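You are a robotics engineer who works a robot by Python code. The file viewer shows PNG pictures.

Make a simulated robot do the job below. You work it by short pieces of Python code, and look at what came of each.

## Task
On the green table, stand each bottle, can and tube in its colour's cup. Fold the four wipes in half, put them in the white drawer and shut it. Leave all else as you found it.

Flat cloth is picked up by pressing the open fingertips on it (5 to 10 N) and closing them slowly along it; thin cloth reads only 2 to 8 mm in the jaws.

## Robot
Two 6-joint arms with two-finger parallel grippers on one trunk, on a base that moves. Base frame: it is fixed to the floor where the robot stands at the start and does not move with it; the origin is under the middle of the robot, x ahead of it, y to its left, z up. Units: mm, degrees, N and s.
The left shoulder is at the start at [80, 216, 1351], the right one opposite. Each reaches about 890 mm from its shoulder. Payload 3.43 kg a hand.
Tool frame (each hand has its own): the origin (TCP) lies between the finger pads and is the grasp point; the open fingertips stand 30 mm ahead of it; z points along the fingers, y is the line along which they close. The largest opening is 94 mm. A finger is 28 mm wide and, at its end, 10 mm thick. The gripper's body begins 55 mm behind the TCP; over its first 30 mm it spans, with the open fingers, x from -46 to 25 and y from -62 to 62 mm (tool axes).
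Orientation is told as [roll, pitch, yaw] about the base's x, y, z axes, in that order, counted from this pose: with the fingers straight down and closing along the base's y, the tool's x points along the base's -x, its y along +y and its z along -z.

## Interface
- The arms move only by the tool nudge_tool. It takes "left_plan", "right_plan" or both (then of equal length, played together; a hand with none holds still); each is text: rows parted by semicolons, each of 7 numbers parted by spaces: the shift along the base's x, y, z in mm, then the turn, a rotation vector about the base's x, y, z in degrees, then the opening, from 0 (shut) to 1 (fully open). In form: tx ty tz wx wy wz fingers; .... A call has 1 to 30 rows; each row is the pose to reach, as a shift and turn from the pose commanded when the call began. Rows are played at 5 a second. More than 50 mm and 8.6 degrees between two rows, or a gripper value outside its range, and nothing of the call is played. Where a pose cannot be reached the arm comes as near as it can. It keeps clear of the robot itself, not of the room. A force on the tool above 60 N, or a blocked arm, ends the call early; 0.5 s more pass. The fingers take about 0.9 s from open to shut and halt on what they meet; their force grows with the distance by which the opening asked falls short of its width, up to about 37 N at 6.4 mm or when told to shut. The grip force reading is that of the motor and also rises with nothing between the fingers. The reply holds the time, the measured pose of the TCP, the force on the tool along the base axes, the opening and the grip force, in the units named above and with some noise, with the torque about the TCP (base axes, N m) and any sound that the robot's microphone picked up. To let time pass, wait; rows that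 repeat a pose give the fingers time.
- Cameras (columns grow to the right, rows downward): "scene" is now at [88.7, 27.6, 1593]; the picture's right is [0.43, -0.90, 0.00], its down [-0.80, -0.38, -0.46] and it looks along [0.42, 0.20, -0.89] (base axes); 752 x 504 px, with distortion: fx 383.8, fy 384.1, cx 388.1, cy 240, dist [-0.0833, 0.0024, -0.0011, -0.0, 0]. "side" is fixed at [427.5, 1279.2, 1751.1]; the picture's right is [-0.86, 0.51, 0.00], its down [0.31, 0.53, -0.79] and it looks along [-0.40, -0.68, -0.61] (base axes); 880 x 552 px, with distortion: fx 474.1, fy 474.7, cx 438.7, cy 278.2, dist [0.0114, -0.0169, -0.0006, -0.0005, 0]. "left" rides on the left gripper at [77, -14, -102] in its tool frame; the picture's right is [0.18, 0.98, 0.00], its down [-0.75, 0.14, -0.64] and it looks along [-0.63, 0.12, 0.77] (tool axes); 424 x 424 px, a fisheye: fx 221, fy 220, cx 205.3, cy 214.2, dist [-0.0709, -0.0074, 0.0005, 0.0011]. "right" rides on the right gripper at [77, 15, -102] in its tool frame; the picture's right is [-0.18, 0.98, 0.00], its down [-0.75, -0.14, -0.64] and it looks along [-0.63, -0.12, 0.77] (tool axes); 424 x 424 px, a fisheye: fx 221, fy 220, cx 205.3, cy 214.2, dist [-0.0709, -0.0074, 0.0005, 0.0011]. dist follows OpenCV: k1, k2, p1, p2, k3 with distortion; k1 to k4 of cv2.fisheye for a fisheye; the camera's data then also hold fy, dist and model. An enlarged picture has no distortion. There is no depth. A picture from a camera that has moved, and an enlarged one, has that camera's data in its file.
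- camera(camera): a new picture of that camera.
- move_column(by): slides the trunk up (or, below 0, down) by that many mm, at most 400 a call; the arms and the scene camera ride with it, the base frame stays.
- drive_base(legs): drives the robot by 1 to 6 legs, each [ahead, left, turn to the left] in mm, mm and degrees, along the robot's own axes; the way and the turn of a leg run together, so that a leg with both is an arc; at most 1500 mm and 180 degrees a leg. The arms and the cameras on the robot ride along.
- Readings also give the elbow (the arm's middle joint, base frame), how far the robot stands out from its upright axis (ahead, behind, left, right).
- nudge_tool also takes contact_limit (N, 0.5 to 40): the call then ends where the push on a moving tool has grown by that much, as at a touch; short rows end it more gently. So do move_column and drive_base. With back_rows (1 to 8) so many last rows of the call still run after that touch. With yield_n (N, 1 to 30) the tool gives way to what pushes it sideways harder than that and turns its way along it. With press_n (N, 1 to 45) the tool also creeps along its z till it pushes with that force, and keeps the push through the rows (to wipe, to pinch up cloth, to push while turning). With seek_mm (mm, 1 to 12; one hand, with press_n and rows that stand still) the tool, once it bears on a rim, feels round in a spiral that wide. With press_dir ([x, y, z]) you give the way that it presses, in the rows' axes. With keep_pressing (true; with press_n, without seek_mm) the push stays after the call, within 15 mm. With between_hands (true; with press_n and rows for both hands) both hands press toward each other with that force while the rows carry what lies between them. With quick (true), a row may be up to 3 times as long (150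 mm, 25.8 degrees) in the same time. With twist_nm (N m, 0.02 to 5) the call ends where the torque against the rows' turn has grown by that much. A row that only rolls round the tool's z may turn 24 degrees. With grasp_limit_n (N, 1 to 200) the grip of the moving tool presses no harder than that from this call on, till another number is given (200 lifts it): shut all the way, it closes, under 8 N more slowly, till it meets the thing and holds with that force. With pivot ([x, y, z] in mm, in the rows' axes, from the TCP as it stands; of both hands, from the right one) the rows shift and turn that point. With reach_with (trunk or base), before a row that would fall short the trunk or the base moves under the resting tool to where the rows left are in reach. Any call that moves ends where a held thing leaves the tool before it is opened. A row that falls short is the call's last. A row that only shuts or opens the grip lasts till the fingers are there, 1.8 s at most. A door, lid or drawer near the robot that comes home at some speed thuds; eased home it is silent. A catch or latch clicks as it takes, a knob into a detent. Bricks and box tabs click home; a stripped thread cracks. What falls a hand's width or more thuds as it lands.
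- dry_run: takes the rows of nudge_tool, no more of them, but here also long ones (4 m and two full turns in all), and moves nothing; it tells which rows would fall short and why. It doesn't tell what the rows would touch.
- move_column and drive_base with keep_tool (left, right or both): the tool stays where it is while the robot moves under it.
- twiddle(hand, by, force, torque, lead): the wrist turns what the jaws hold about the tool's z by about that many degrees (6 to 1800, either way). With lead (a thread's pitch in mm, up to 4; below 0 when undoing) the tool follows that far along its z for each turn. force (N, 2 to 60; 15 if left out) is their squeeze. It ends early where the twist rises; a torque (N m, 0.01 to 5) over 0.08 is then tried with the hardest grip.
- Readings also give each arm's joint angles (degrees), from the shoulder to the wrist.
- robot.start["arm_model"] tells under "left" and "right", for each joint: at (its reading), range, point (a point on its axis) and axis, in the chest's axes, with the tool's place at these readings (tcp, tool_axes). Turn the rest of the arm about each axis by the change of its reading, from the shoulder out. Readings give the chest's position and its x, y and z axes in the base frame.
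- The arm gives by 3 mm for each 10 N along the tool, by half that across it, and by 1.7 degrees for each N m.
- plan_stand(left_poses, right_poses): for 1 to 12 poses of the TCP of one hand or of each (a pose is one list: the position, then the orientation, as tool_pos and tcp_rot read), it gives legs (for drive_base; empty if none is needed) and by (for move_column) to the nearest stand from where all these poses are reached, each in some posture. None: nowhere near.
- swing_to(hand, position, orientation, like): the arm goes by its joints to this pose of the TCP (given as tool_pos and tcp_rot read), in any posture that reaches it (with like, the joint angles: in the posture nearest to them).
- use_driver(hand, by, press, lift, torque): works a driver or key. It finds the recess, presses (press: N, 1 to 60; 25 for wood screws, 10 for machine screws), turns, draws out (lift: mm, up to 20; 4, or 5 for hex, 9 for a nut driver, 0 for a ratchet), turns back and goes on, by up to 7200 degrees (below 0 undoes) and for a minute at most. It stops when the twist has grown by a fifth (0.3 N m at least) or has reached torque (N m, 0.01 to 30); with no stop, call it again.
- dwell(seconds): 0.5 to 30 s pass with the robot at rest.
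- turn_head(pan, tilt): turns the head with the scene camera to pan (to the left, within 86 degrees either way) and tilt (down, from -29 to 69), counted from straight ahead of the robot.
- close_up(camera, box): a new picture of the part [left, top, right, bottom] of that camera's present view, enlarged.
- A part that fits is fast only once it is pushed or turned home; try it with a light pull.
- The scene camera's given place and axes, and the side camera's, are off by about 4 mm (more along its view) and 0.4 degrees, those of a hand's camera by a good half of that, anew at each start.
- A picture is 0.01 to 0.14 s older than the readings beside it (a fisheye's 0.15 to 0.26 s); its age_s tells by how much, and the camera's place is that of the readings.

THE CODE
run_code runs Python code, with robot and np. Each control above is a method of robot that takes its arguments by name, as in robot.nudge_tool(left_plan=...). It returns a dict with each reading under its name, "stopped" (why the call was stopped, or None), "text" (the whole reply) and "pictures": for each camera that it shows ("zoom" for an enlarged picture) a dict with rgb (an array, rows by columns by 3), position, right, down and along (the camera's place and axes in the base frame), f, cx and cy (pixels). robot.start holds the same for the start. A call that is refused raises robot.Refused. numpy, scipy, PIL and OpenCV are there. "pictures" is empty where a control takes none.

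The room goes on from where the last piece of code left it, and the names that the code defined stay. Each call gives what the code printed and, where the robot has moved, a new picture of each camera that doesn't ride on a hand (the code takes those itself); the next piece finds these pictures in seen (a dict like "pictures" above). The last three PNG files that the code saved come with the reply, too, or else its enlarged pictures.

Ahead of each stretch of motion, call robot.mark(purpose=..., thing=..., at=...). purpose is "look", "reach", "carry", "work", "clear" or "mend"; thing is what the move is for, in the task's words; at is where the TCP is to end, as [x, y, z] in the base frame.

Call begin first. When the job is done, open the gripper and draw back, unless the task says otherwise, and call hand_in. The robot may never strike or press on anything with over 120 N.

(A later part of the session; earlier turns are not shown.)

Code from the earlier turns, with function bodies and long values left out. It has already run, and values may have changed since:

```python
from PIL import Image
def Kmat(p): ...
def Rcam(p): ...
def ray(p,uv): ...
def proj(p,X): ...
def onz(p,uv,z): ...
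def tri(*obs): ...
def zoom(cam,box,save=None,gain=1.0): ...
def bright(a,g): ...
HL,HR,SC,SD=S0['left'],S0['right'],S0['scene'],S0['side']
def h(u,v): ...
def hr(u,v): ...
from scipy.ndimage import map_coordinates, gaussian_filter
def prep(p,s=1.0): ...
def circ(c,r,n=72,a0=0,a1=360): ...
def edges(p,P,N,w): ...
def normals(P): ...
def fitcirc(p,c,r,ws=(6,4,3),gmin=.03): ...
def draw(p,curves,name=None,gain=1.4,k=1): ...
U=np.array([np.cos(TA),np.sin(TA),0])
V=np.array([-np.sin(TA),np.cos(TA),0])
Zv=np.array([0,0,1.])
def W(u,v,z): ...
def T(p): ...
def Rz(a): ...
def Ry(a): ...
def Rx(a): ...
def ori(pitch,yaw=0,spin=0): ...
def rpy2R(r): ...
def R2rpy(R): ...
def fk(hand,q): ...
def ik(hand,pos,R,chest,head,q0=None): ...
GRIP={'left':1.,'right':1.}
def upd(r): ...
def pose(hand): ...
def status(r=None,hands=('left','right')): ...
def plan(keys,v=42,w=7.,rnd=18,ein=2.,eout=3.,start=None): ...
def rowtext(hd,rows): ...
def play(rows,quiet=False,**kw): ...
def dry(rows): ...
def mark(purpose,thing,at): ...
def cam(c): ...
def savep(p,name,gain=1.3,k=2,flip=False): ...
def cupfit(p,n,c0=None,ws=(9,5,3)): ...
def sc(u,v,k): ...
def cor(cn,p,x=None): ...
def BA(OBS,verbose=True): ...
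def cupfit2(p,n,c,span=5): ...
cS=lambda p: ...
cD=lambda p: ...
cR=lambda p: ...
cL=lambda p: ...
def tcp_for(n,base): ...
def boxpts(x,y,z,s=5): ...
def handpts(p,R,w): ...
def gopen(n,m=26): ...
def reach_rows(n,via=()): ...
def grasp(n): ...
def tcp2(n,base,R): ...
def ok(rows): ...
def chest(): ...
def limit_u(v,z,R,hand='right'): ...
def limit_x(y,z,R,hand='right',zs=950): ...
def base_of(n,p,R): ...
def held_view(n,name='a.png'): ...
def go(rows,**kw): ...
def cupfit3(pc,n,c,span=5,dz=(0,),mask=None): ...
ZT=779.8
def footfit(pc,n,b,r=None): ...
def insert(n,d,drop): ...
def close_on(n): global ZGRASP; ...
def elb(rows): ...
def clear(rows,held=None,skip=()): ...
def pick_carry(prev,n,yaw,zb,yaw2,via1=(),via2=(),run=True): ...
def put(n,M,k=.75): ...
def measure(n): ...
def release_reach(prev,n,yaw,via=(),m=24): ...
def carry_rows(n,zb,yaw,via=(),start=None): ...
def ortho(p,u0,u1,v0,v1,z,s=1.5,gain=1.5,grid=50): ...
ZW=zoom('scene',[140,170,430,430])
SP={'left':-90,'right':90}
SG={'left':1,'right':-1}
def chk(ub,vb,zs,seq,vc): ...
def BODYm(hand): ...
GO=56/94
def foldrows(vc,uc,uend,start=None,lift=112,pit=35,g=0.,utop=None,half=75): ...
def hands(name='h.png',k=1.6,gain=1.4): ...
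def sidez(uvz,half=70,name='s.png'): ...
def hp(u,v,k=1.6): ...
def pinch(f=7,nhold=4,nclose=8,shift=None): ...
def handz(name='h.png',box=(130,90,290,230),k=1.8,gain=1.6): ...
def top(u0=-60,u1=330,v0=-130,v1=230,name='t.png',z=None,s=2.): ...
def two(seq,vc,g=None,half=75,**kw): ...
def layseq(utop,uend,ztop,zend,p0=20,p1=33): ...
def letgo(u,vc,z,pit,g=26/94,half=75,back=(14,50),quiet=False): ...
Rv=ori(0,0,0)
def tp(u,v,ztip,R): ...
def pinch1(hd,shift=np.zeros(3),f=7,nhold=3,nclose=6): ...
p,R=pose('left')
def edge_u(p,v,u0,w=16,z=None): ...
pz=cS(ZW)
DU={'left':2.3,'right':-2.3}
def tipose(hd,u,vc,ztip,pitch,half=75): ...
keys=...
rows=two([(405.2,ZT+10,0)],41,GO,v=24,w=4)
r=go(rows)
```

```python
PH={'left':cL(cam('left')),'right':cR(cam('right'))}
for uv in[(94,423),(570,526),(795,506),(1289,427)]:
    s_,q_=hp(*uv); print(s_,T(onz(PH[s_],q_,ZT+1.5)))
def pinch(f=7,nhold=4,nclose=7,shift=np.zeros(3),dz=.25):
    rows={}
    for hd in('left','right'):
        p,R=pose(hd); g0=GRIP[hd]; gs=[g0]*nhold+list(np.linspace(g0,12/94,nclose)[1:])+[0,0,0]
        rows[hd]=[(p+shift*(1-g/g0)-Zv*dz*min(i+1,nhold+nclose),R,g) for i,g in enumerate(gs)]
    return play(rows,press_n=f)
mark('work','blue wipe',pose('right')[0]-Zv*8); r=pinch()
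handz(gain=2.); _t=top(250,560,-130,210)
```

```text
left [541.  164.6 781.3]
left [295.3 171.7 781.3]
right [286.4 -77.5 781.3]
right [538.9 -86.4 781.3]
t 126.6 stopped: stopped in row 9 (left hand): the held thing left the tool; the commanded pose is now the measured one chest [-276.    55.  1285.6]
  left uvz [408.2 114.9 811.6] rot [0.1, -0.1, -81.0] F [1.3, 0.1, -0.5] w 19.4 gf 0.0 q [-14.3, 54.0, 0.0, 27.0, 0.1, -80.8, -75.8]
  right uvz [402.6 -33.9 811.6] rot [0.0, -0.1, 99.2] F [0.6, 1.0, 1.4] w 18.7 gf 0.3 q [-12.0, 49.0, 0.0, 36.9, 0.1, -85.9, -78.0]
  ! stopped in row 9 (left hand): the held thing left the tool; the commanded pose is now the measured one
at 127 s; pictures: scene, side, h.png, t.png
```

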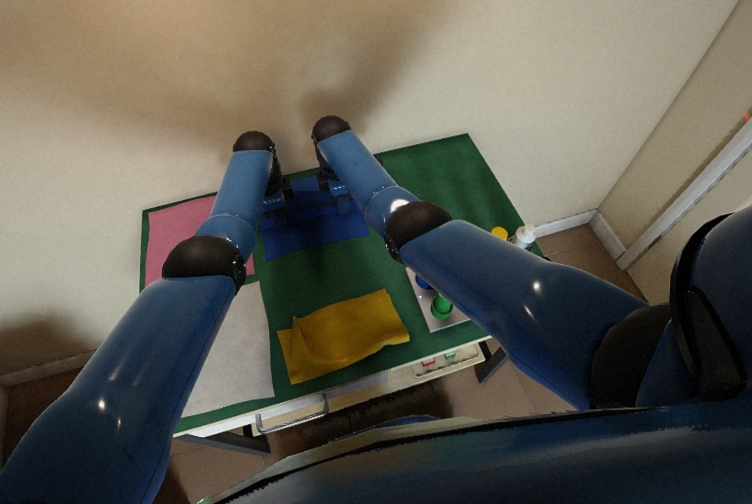

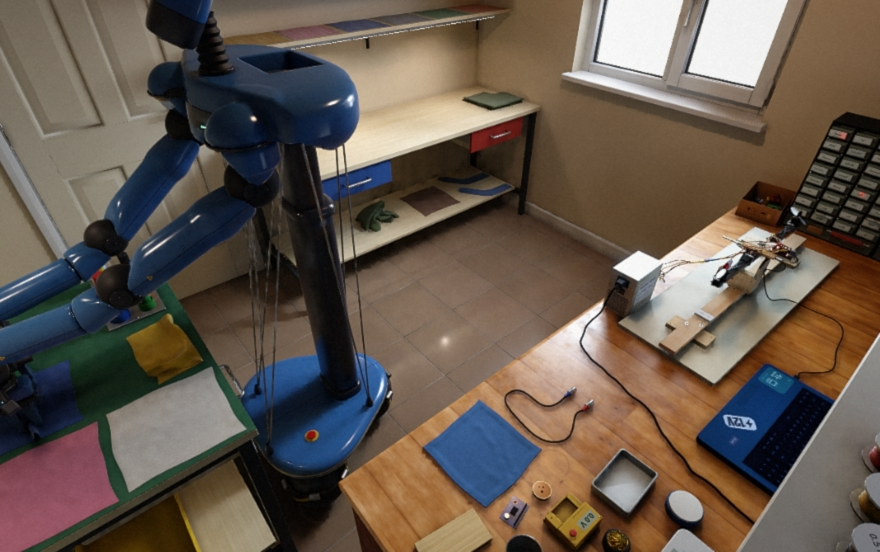

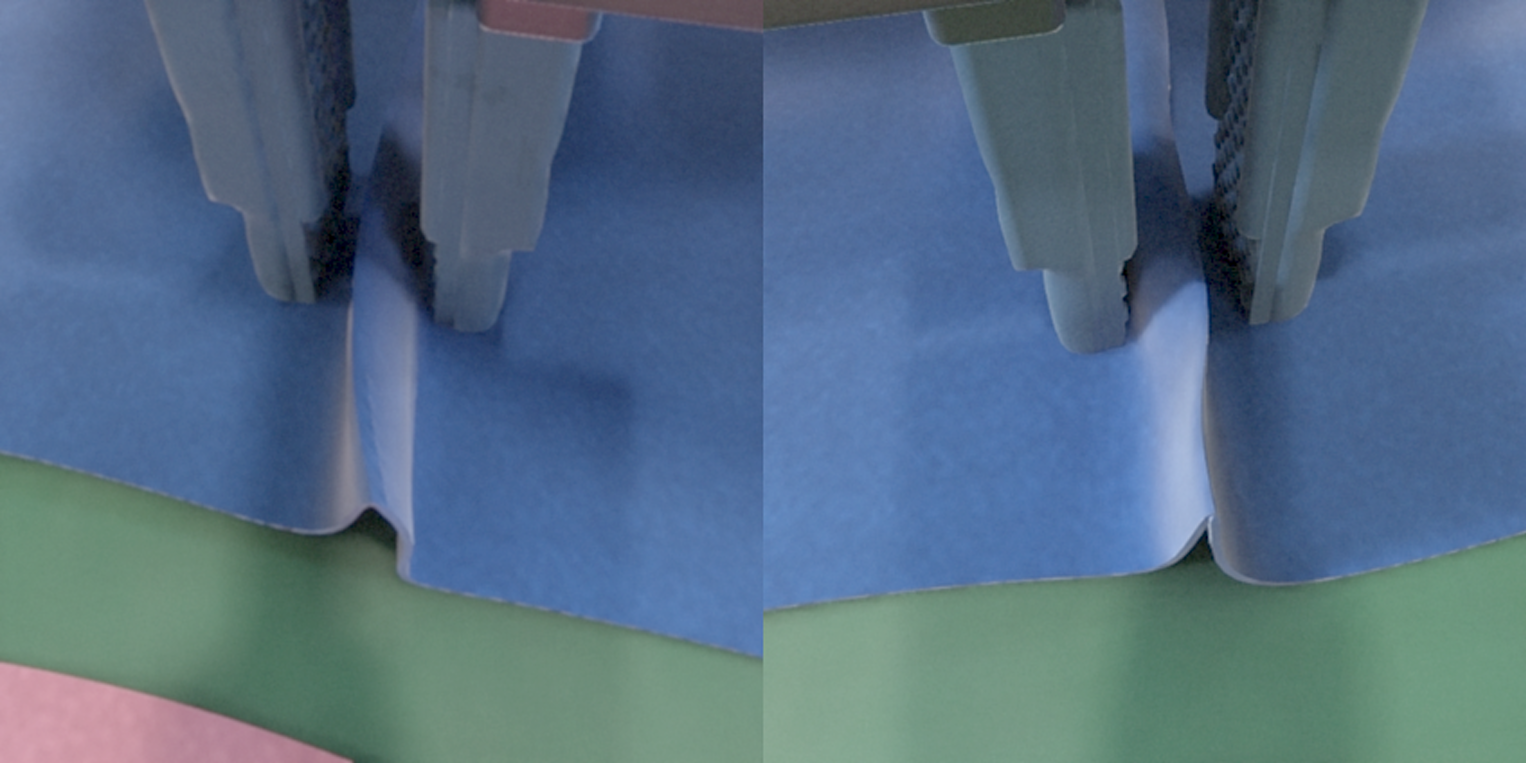

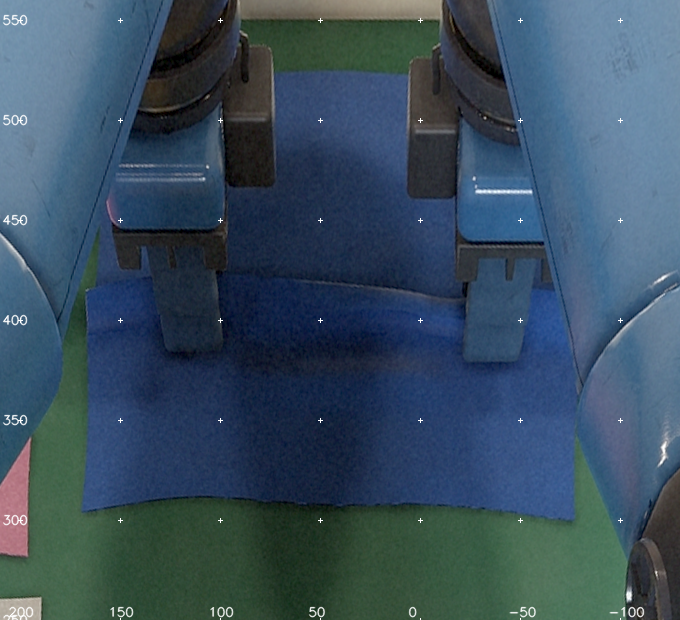

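```python
rows={hd:[pose(hd)+(g,) for g in(19/94,19/94,0,0)] for hd in('left','right')}
r=play(rows,press_n=6)
handz(gain=2.)
```

```text
t 132.3 stopped: None chest [-277.7   54.9 1285.8]
  left uvz [408.  114.6 811.4] rot [0.3, -0.1, -81.1] F [-0.6, 0.0, 6.8] w 2.4 gf 10.1 q [-14.4, 54.7, 0.0, 25.3, 0.0, -79.8, -75.9]
  right uvz [402.  -33.6 811.7] rot [-0.2, -0.1, 99.2] F [-1.4, 0.5, 5.8] w 6.7 gf 20.5 q [-12.0, 49.1, 0.0, 36.6, 0.1, -85.5, -78.0]
at 132 s; pictures: scene, side, h.png
```

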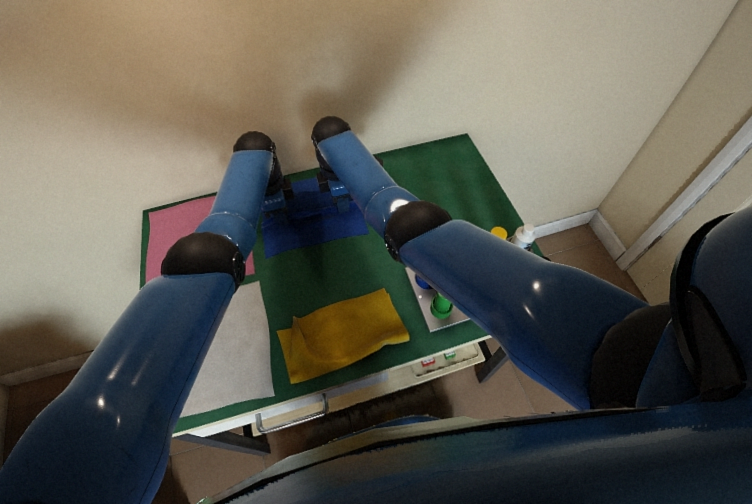

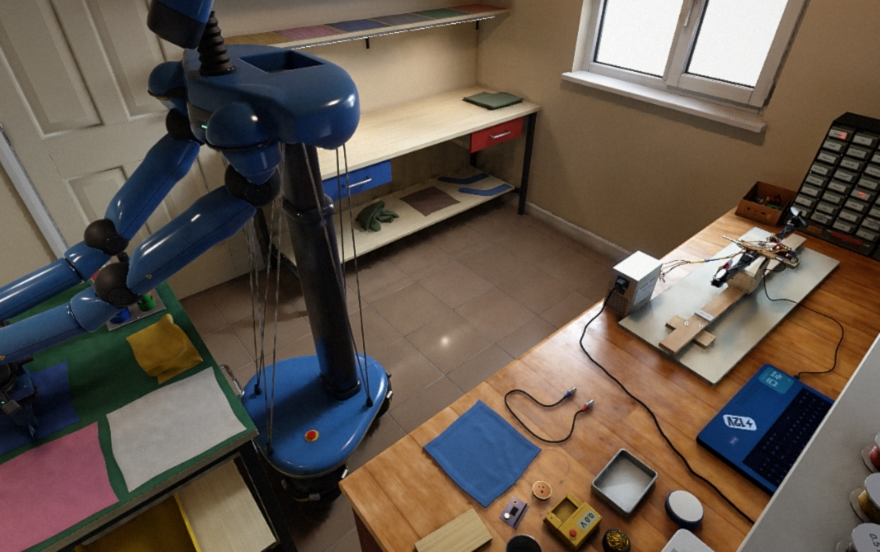

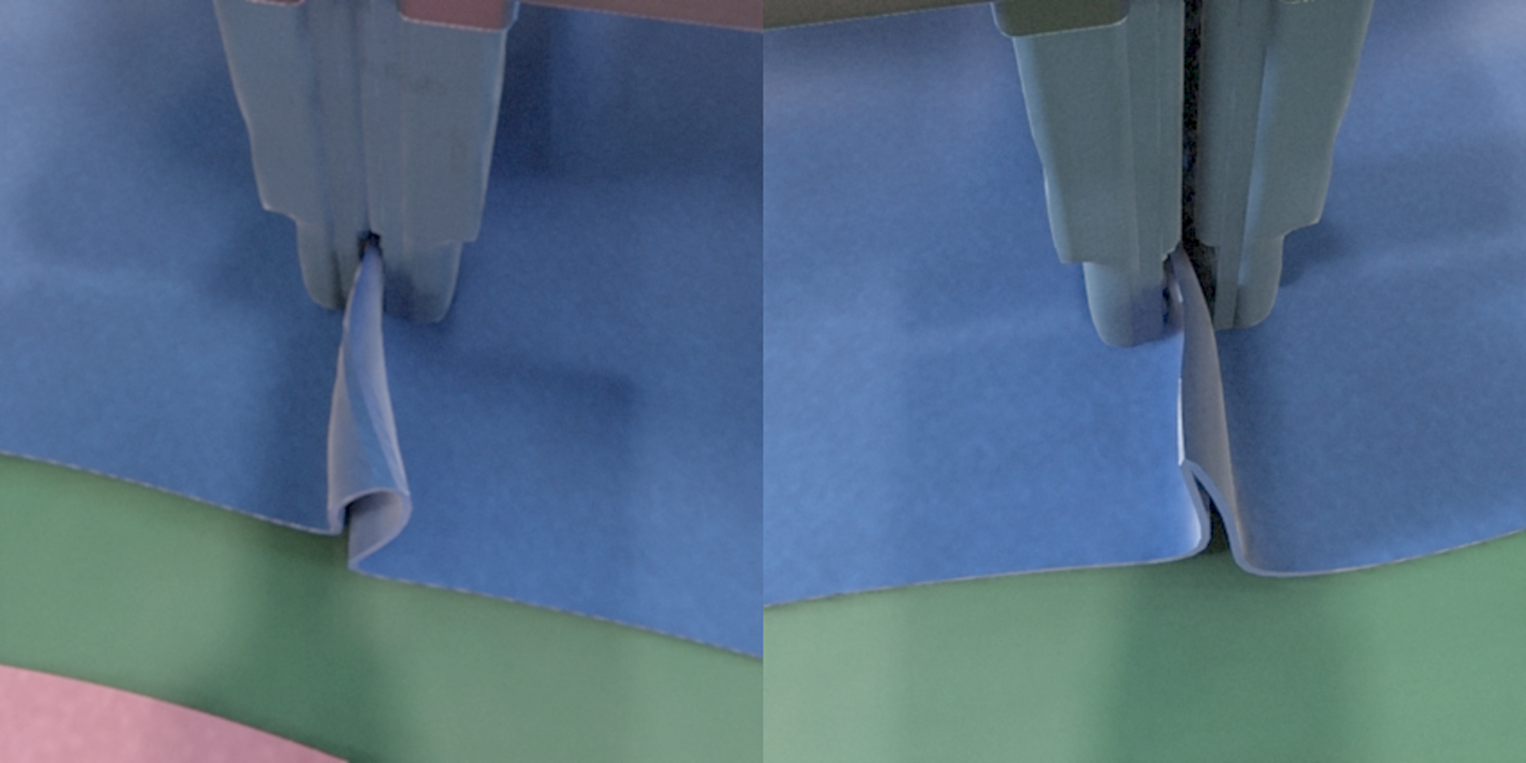

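```python
DU={'left':1.,'right':-1.}
seq=[(405,ZT+60,6),(403,ZT+122,15),(345,ZT+116,19)]+layseq(335,197,ZT+114,ZT+17,20,33)
rows=two(seq,41,0.,v=21,w=4,rnd=9); print(len(rows['left']),clear(rows['right']))
mark('work','blue wipe',rows['right'][-1][0]); r=go(rows)
hands(); _t=top(-20,380,-130,210,s=2.5)
```

```text
21 (5.6, 'blue', 60)
t 136.9 stopped: None chest [-275.4   54.9 1285.8]
  left uvz [182.6 116.1 817. ] rot [32.6, -0.2, -80.6] F [1.8, -0.6, 2.5] w 2.4 gf 10.3 q [-29.9, -6.4, 0.0, 115.4, -15.8, -80.3, -61.2]
  right uvz [180.4 -33.6 818.7] rot [-32.8, 0.0, 99.2] F [1.8, 2.1, -0.6] w 2.6 gf 4.9 q [-25.8, -8.7, 0.0, 117.8, -13.9, -79.2, -65.4]
at 137 s; pictures: scene, side, h.png, t.png
```

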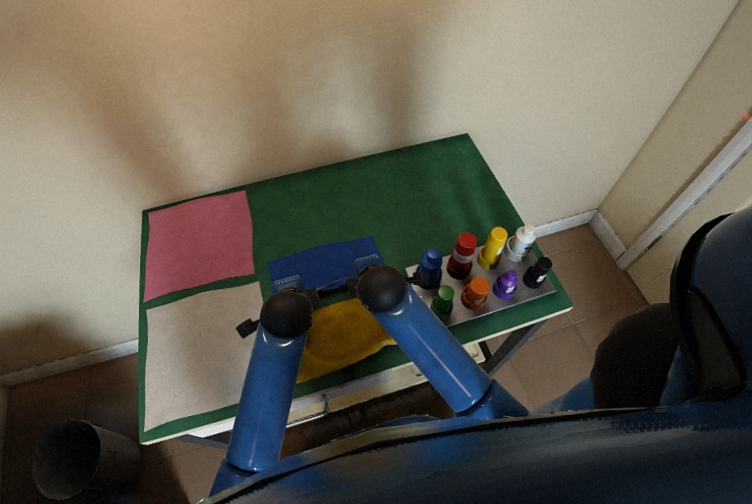

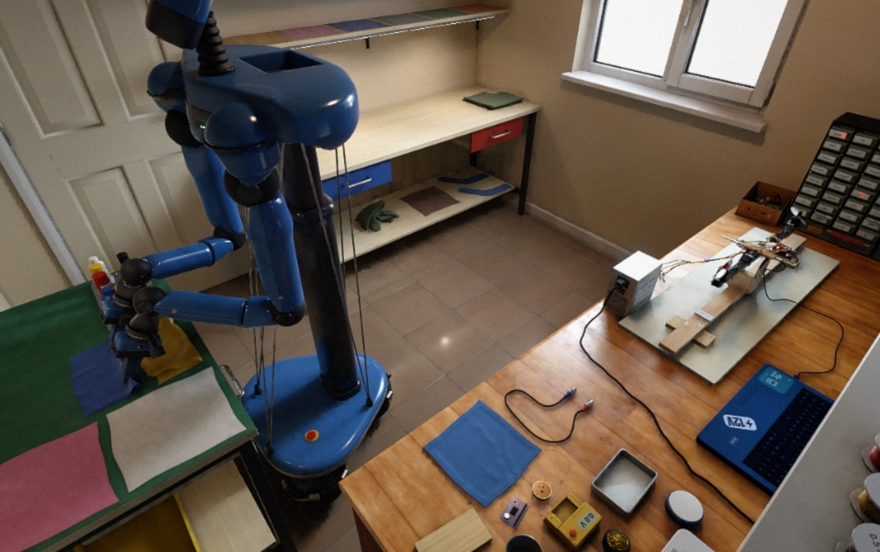

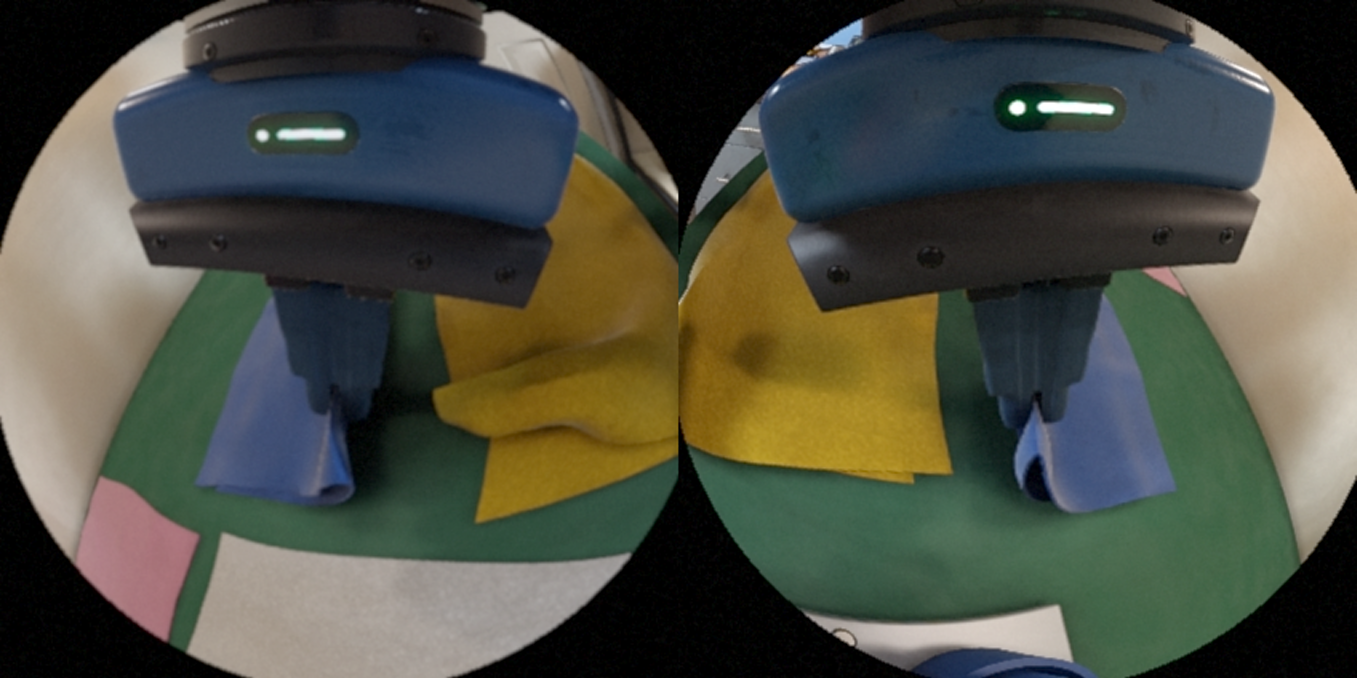

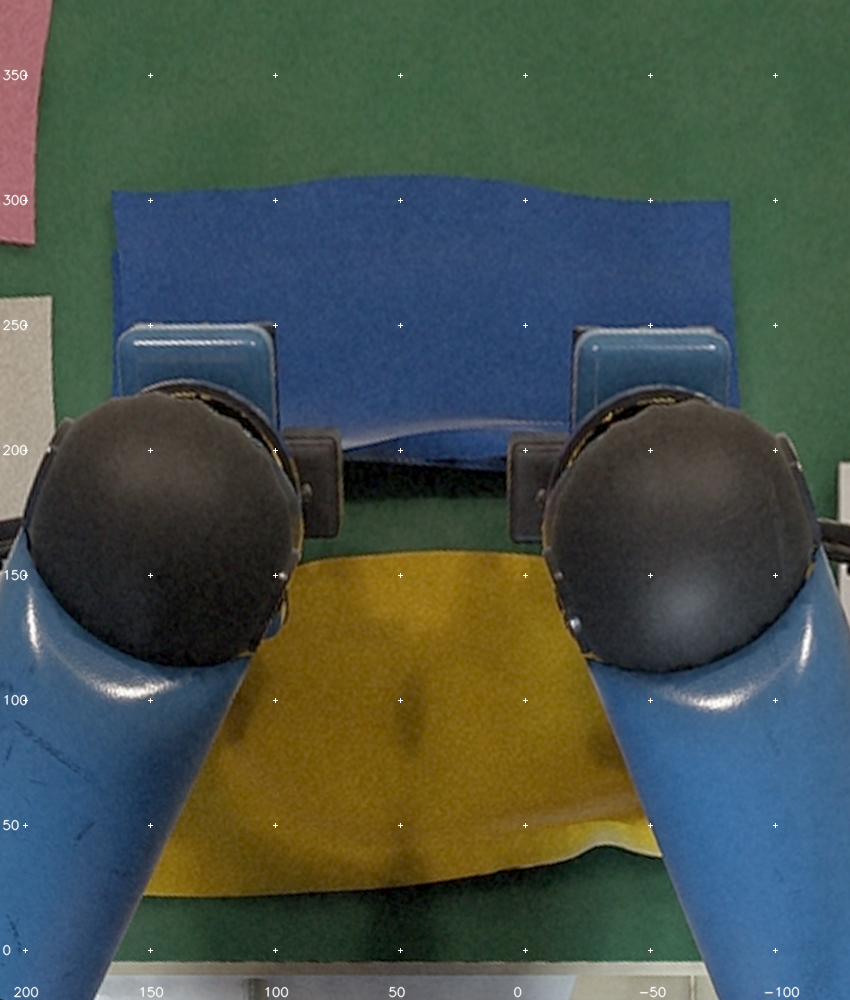

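```python
g=26/94; st={hd:pose(hd)+(g,) for hd in('left','right')}
mv=two([(189,ZT+48,30,g),(168,ZT+70,22,40/94)],41,v=22,ein=1.5,eout=1.5,start=st)
rows={hd:[st[hd]]+mv[hd] for hd in st}; print(clear(rows['right']),clear(rows['right'][2:]))
mark('clear','blue wipe',rows['right'][-1][0]); r=go(rows)
sdn=cD(cam('side'))
Image.fromarray(ortho(sdn,-700,150,-350,800,255,s=.9,grid=100)).save('a.png')
Image.fromarray(ortho(cD(SD),-850,150,-350,800,0,s=.9,grid=100)).save('b.png')
_=sidez((200,60,790),70)
```

```text
(3.2, 'blue', 0) (21.6, 'blue', 0)
t 139.2 stopped: None chest [-275.4   54.9 1285.7]
  left uvz [157.5 116.7 877.9] rot [22.1, 0.0, -80.7] F [0.8, -0.8, -0.5] w 40.6 gf 0.2 q [-29.1, -1.0, 0.0, 124.7, -10.9, -103.9, -65.3]
  right uvz [155.6 -34.5 877.5] rot [-21.9, -0.2, 99.3] F [0.7, -0.3, -0.7] w 40.3 gf 0.1 q [-24.6, -3.1, 0.0, 126.9, -9.0, -103.4, -69.1]
at 139 s; pictures: scene, side, a.png, b.png, s.png
```

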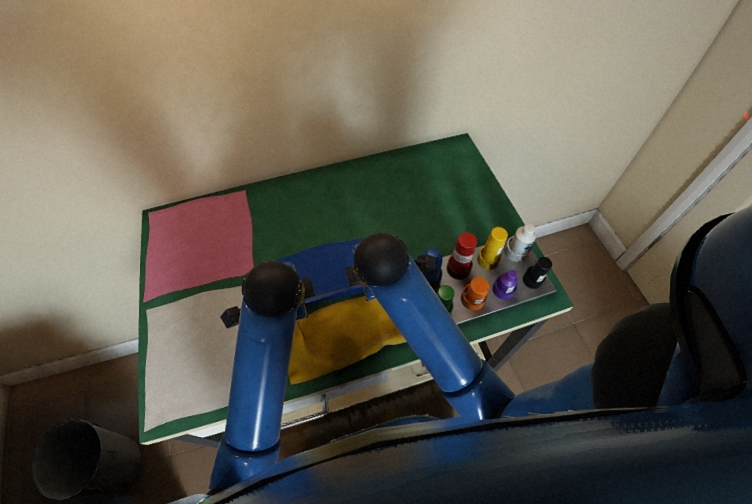

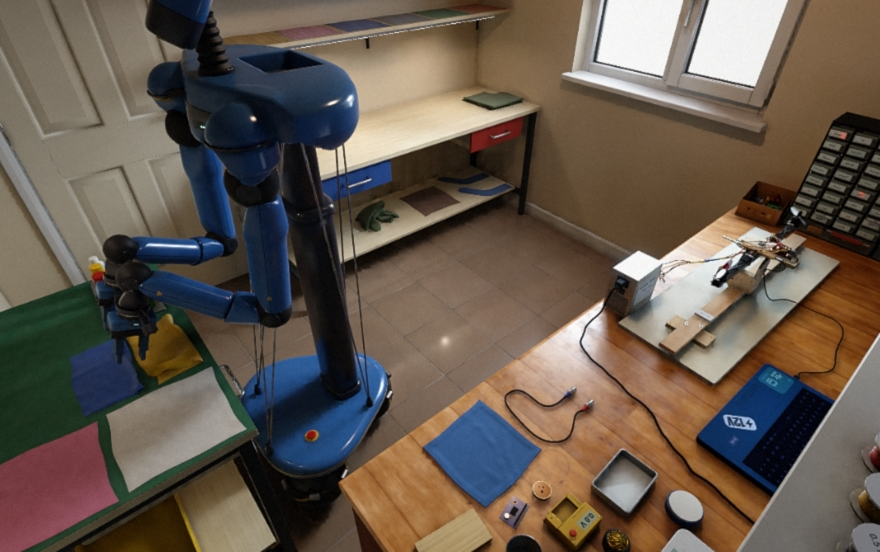

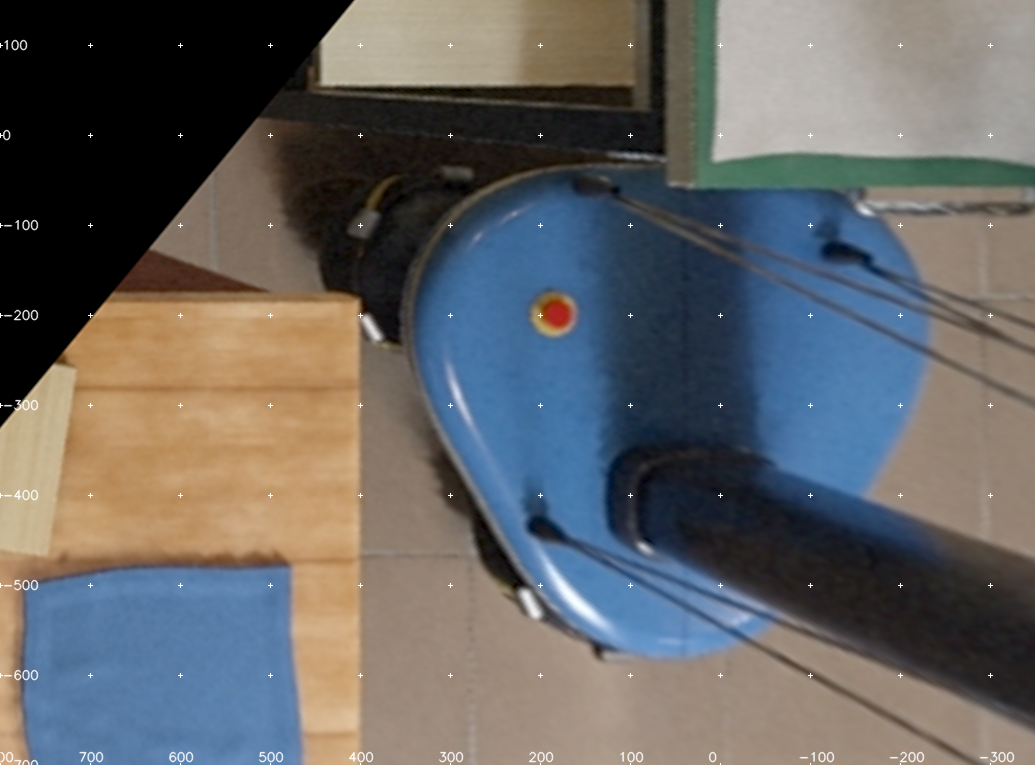

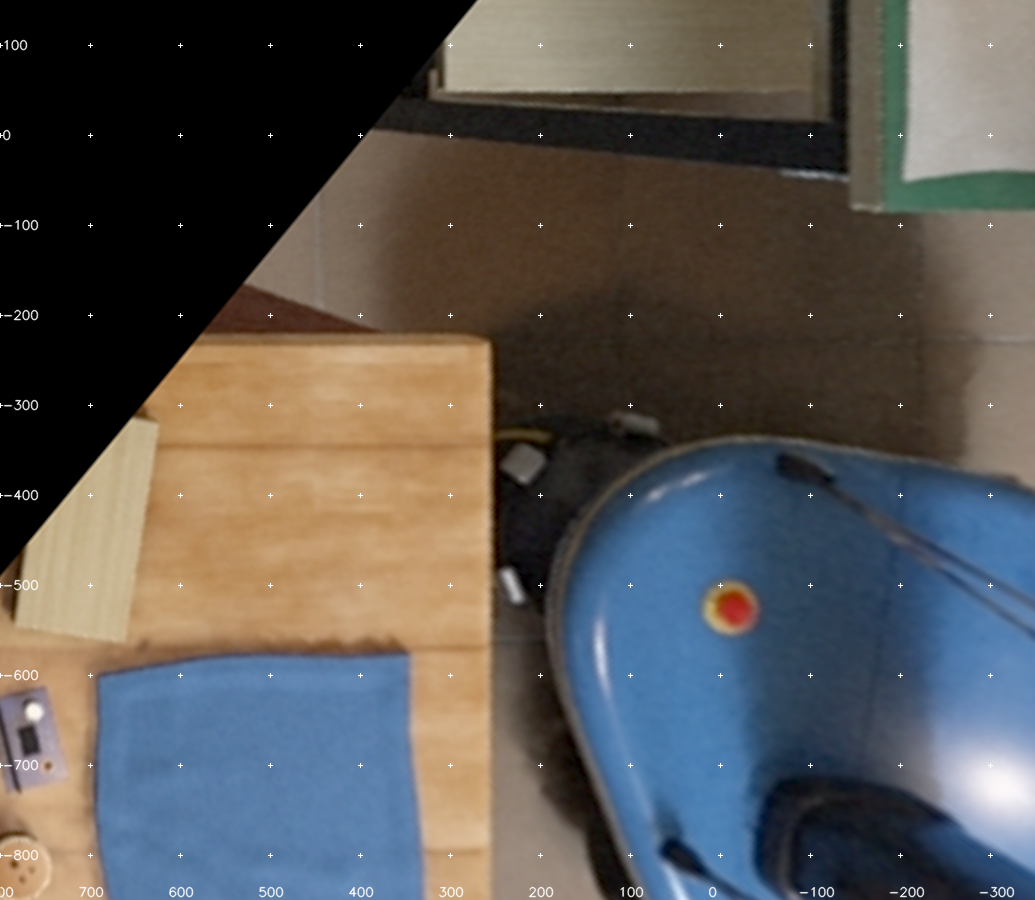

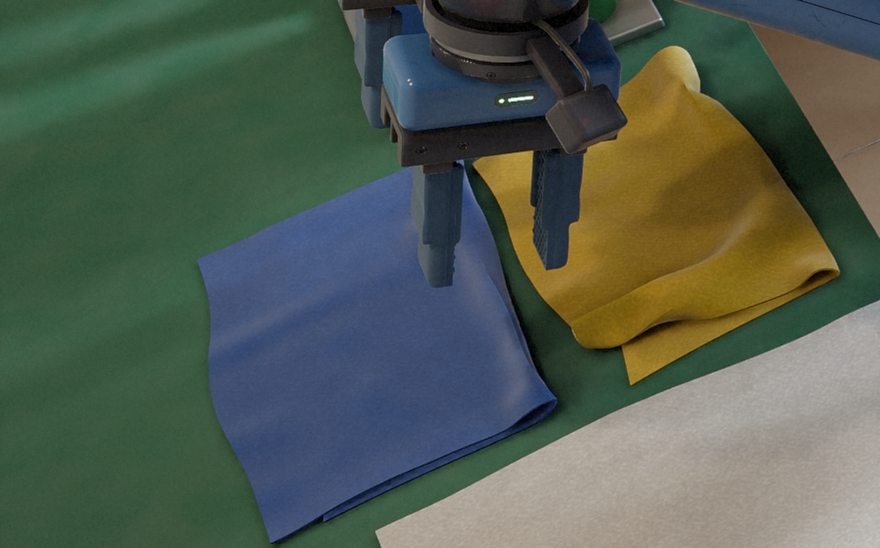

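```python
mark('reach','white wipe',W(131,240,820))
r=upd(robot.drive_base(legs=[[5,245,0]])); status(r); print(r['robot x, y, heading'],r['stands out'])
DU={'left':2.3,'right':-2.3}
_t=top(-20,380,-130,480,s=1.8)
rows=two([(140,ZT+28,7,GO),(133.4,ZT+8,0,GO)],315,v=24,w=5.5,rnd=5); print(len(rows['left']),ok(rows))
```

```text
t 141.6 stopped: None chest [-270.1  293.6 1285.8]
  left uvz [162.5 355.2 877.8] rot [22.1, 0.0, -80.7] F [-0.9, 0.8, -1.3] w 40.6 gf 0.0 q [-29.1, -1.0, 0.0, 124.7, -10.9, -103.9, -65.3]
  right uvz [161.2 203.7 877.4] rot [-22.1, -0.1, 99.3] F [0.7, 0.8, -2.3] w 40.3 gf 0.1 q [-24.7, -3.1, 0.0, 126.8, -9.1, -103.3, -69.1]
[218.3, 270.1, 9.2] [470.0, 390.0, 380.0, 370.0]
7 (True, 'every row is in reach')
at 142 s; pictures: scene, side, t.png
```

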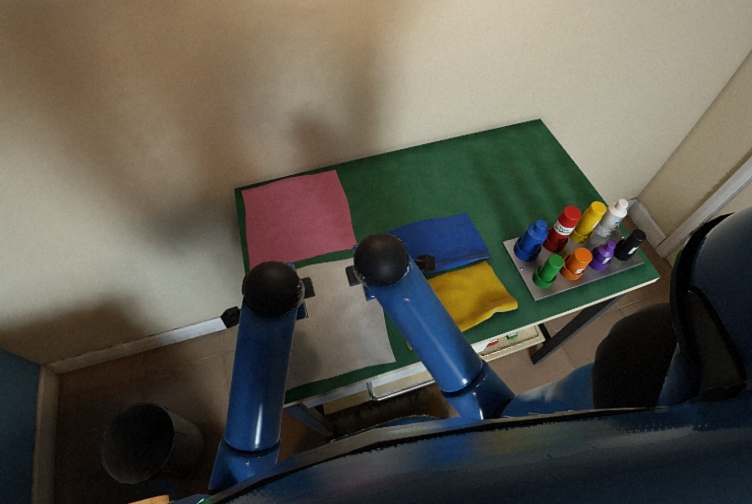

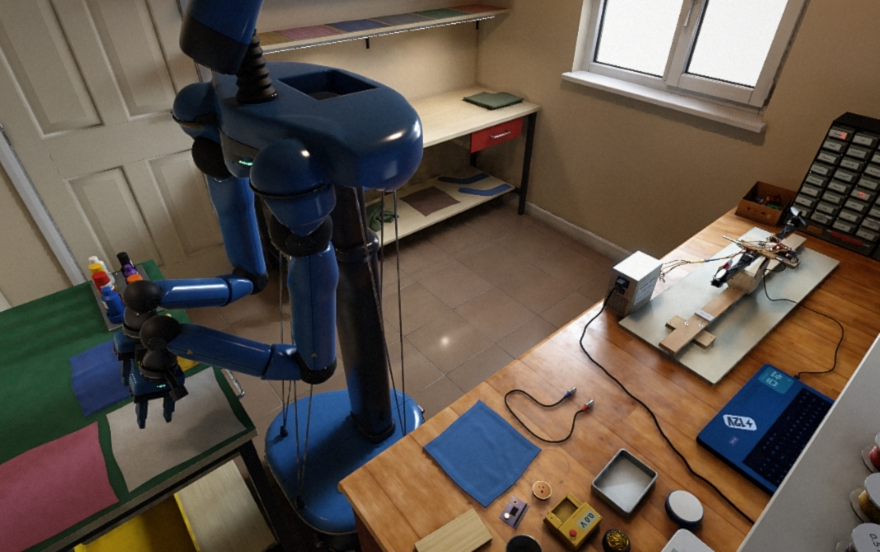

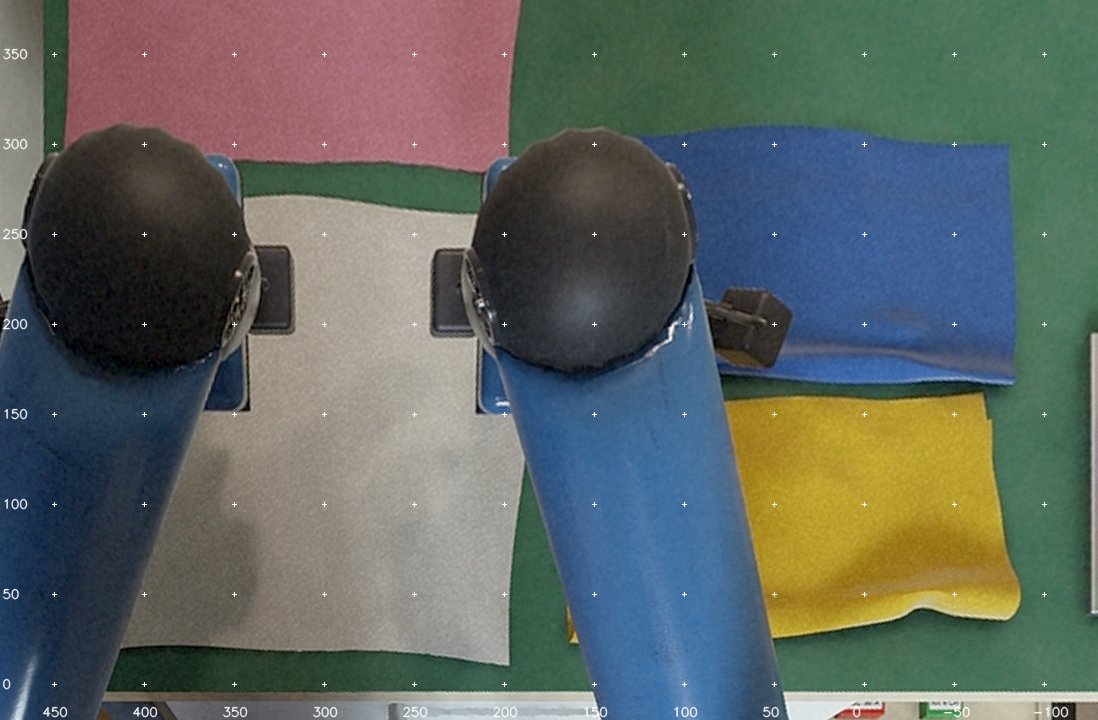

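```python
r=go(rows)
def pinch(f=7,nhold=3,nclose=6,shift=np.zeros(3),dz=.25):
    rows={}
    for hd in('left','right'):
        p,R=pose(hd); g0=GRIP[hd]; gs=[g0]*nhold+list(np.linspace(g0,14/94,nclose)[1:])+[0,0,0]
        rows[hd]=[(p+shift*(1-g/g0)-Zv*dz*(i+1),R,g) for i,g in enumerate(gs)]
    r=play(rows,press_n=f)
    if r['stopped'] and 'left the tool' in r['stopped']:
        r=play({hd:[(pose(hd)[0]-Zv*.3*(i+1),pose(hd)[1],0) for i in range(3)] for hd in('left','right')},press_n=6)
    return r
mark('work','white wipe',pose('right')[0]-Zv*6); r=pinch()
handz(gain=1.1)
```

```text
t 143.3 stopped: None chest [-270.5  292.5 1285.8]
  left uvz [135.  389.4 817.8] rot [0.0, 0.2, -80.7] F [2.3, -0.2, 0.1] w 55.4 gf 0.0 q [-20.1, 0.9, 0.0, 113.8, -0.2, -114.7, -69.9]
  right uvz [130.8 238.8 817.8] rot [0.1, -0.2, 99.1] F [-0.9, 1.0, 0.9] w 55.2 gf 0.1 q [-26.7, 3.0, 0.0, 111.4, 0.3, -114.4, -63.2]
t 146.8 stopped: stopped in row 8 (left hand): the held thing left the tool; the commanded pose is now the measured one chest [-270.3  292.4 1285.5]
  left uvz [135.  388.6 811.6] rot [0.2, 0.0, -80.8] F [1.6, -0.9, 0.7] w 14.4 gf 0.0 q [-20.1, 0.4, 0.0, 113.2, -0.1, -113.4, -69.9]
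  right uvz [130.5 239.3 811.6] rot [-0.3, -0.1, 99.1] F [0.0, -0.2, 1.7] w 12.0 gf 0.8 q [-27.0, 2.5, 0.0, 110.8, -0.1, -113.0, -62.9]
  ! stopped in row 8 (left hand): the held thing left the tool; the commanded pose is now the measured one
t 152.4 stopped: None chest [-271.6  292.4 1285.9]
  left uvz [134.6 388.3 811.4] rot [0.5, 0.0, -80.8] F [1.1, -0.1, 7.5] w 2.6 gf 36.9 q [-20.2, 0.4, 0.0, 113.1, -0.2, -113.0, -69.8]
  right uvz [130.3 239.5 811.4] rot [-0.5, -0.1, 99.1] F [0.3, -0.7, 8.7] w 3.1 gf 4.4 q [-27.0, 2.4, 0.0, 110.7, -0.1, -112.7, -63.0]
at 152 s; pictures: scene, side, h.png
```

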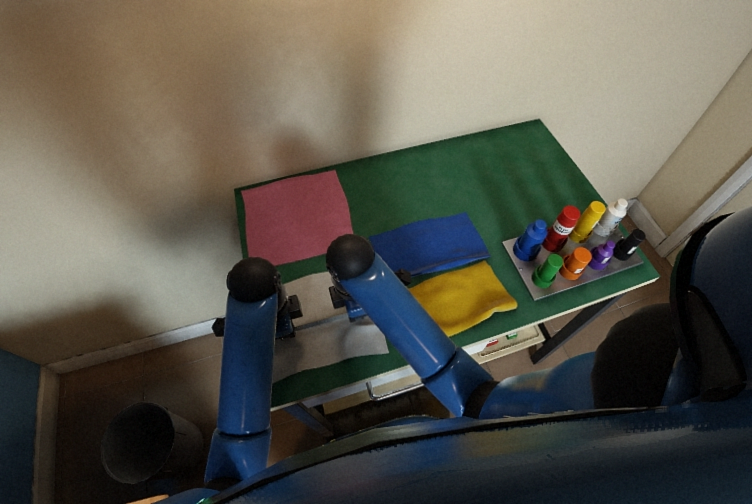

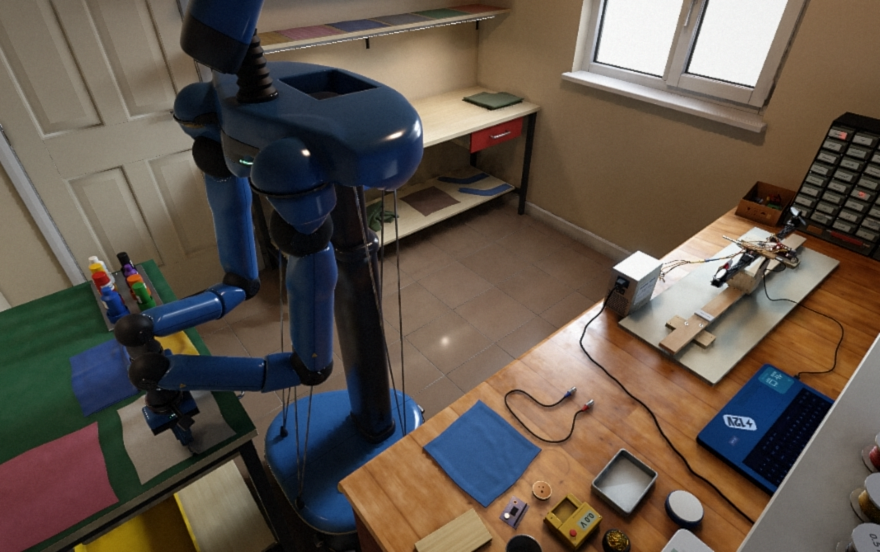

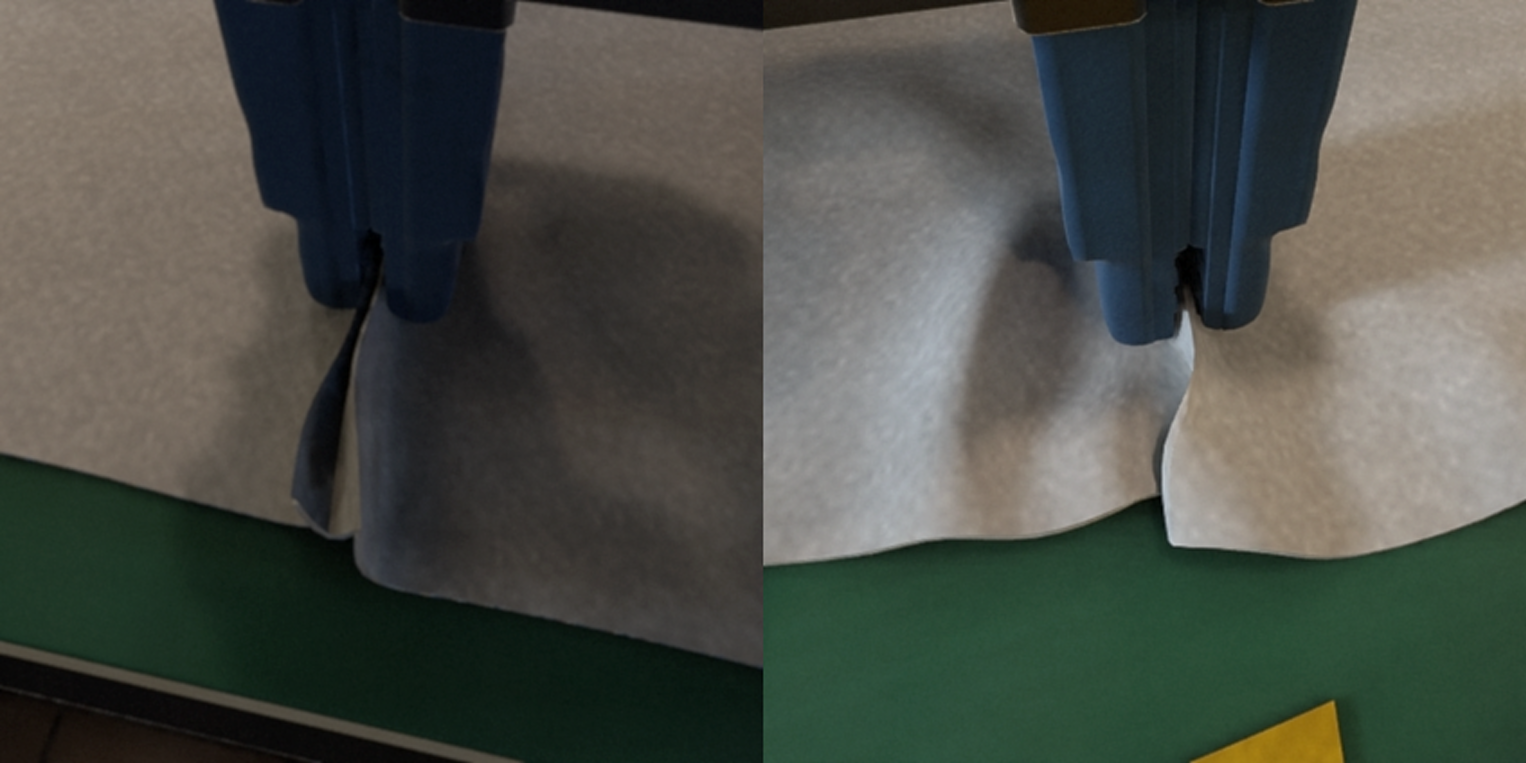

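```python
_t=top(-20,300,170,470,s=3); _=sidez((133,370,790),45); handz(box=(90,60,330,260),gain=1.3)
```

```text
at 152 s; pictures: t.png, s.png, h.png
```

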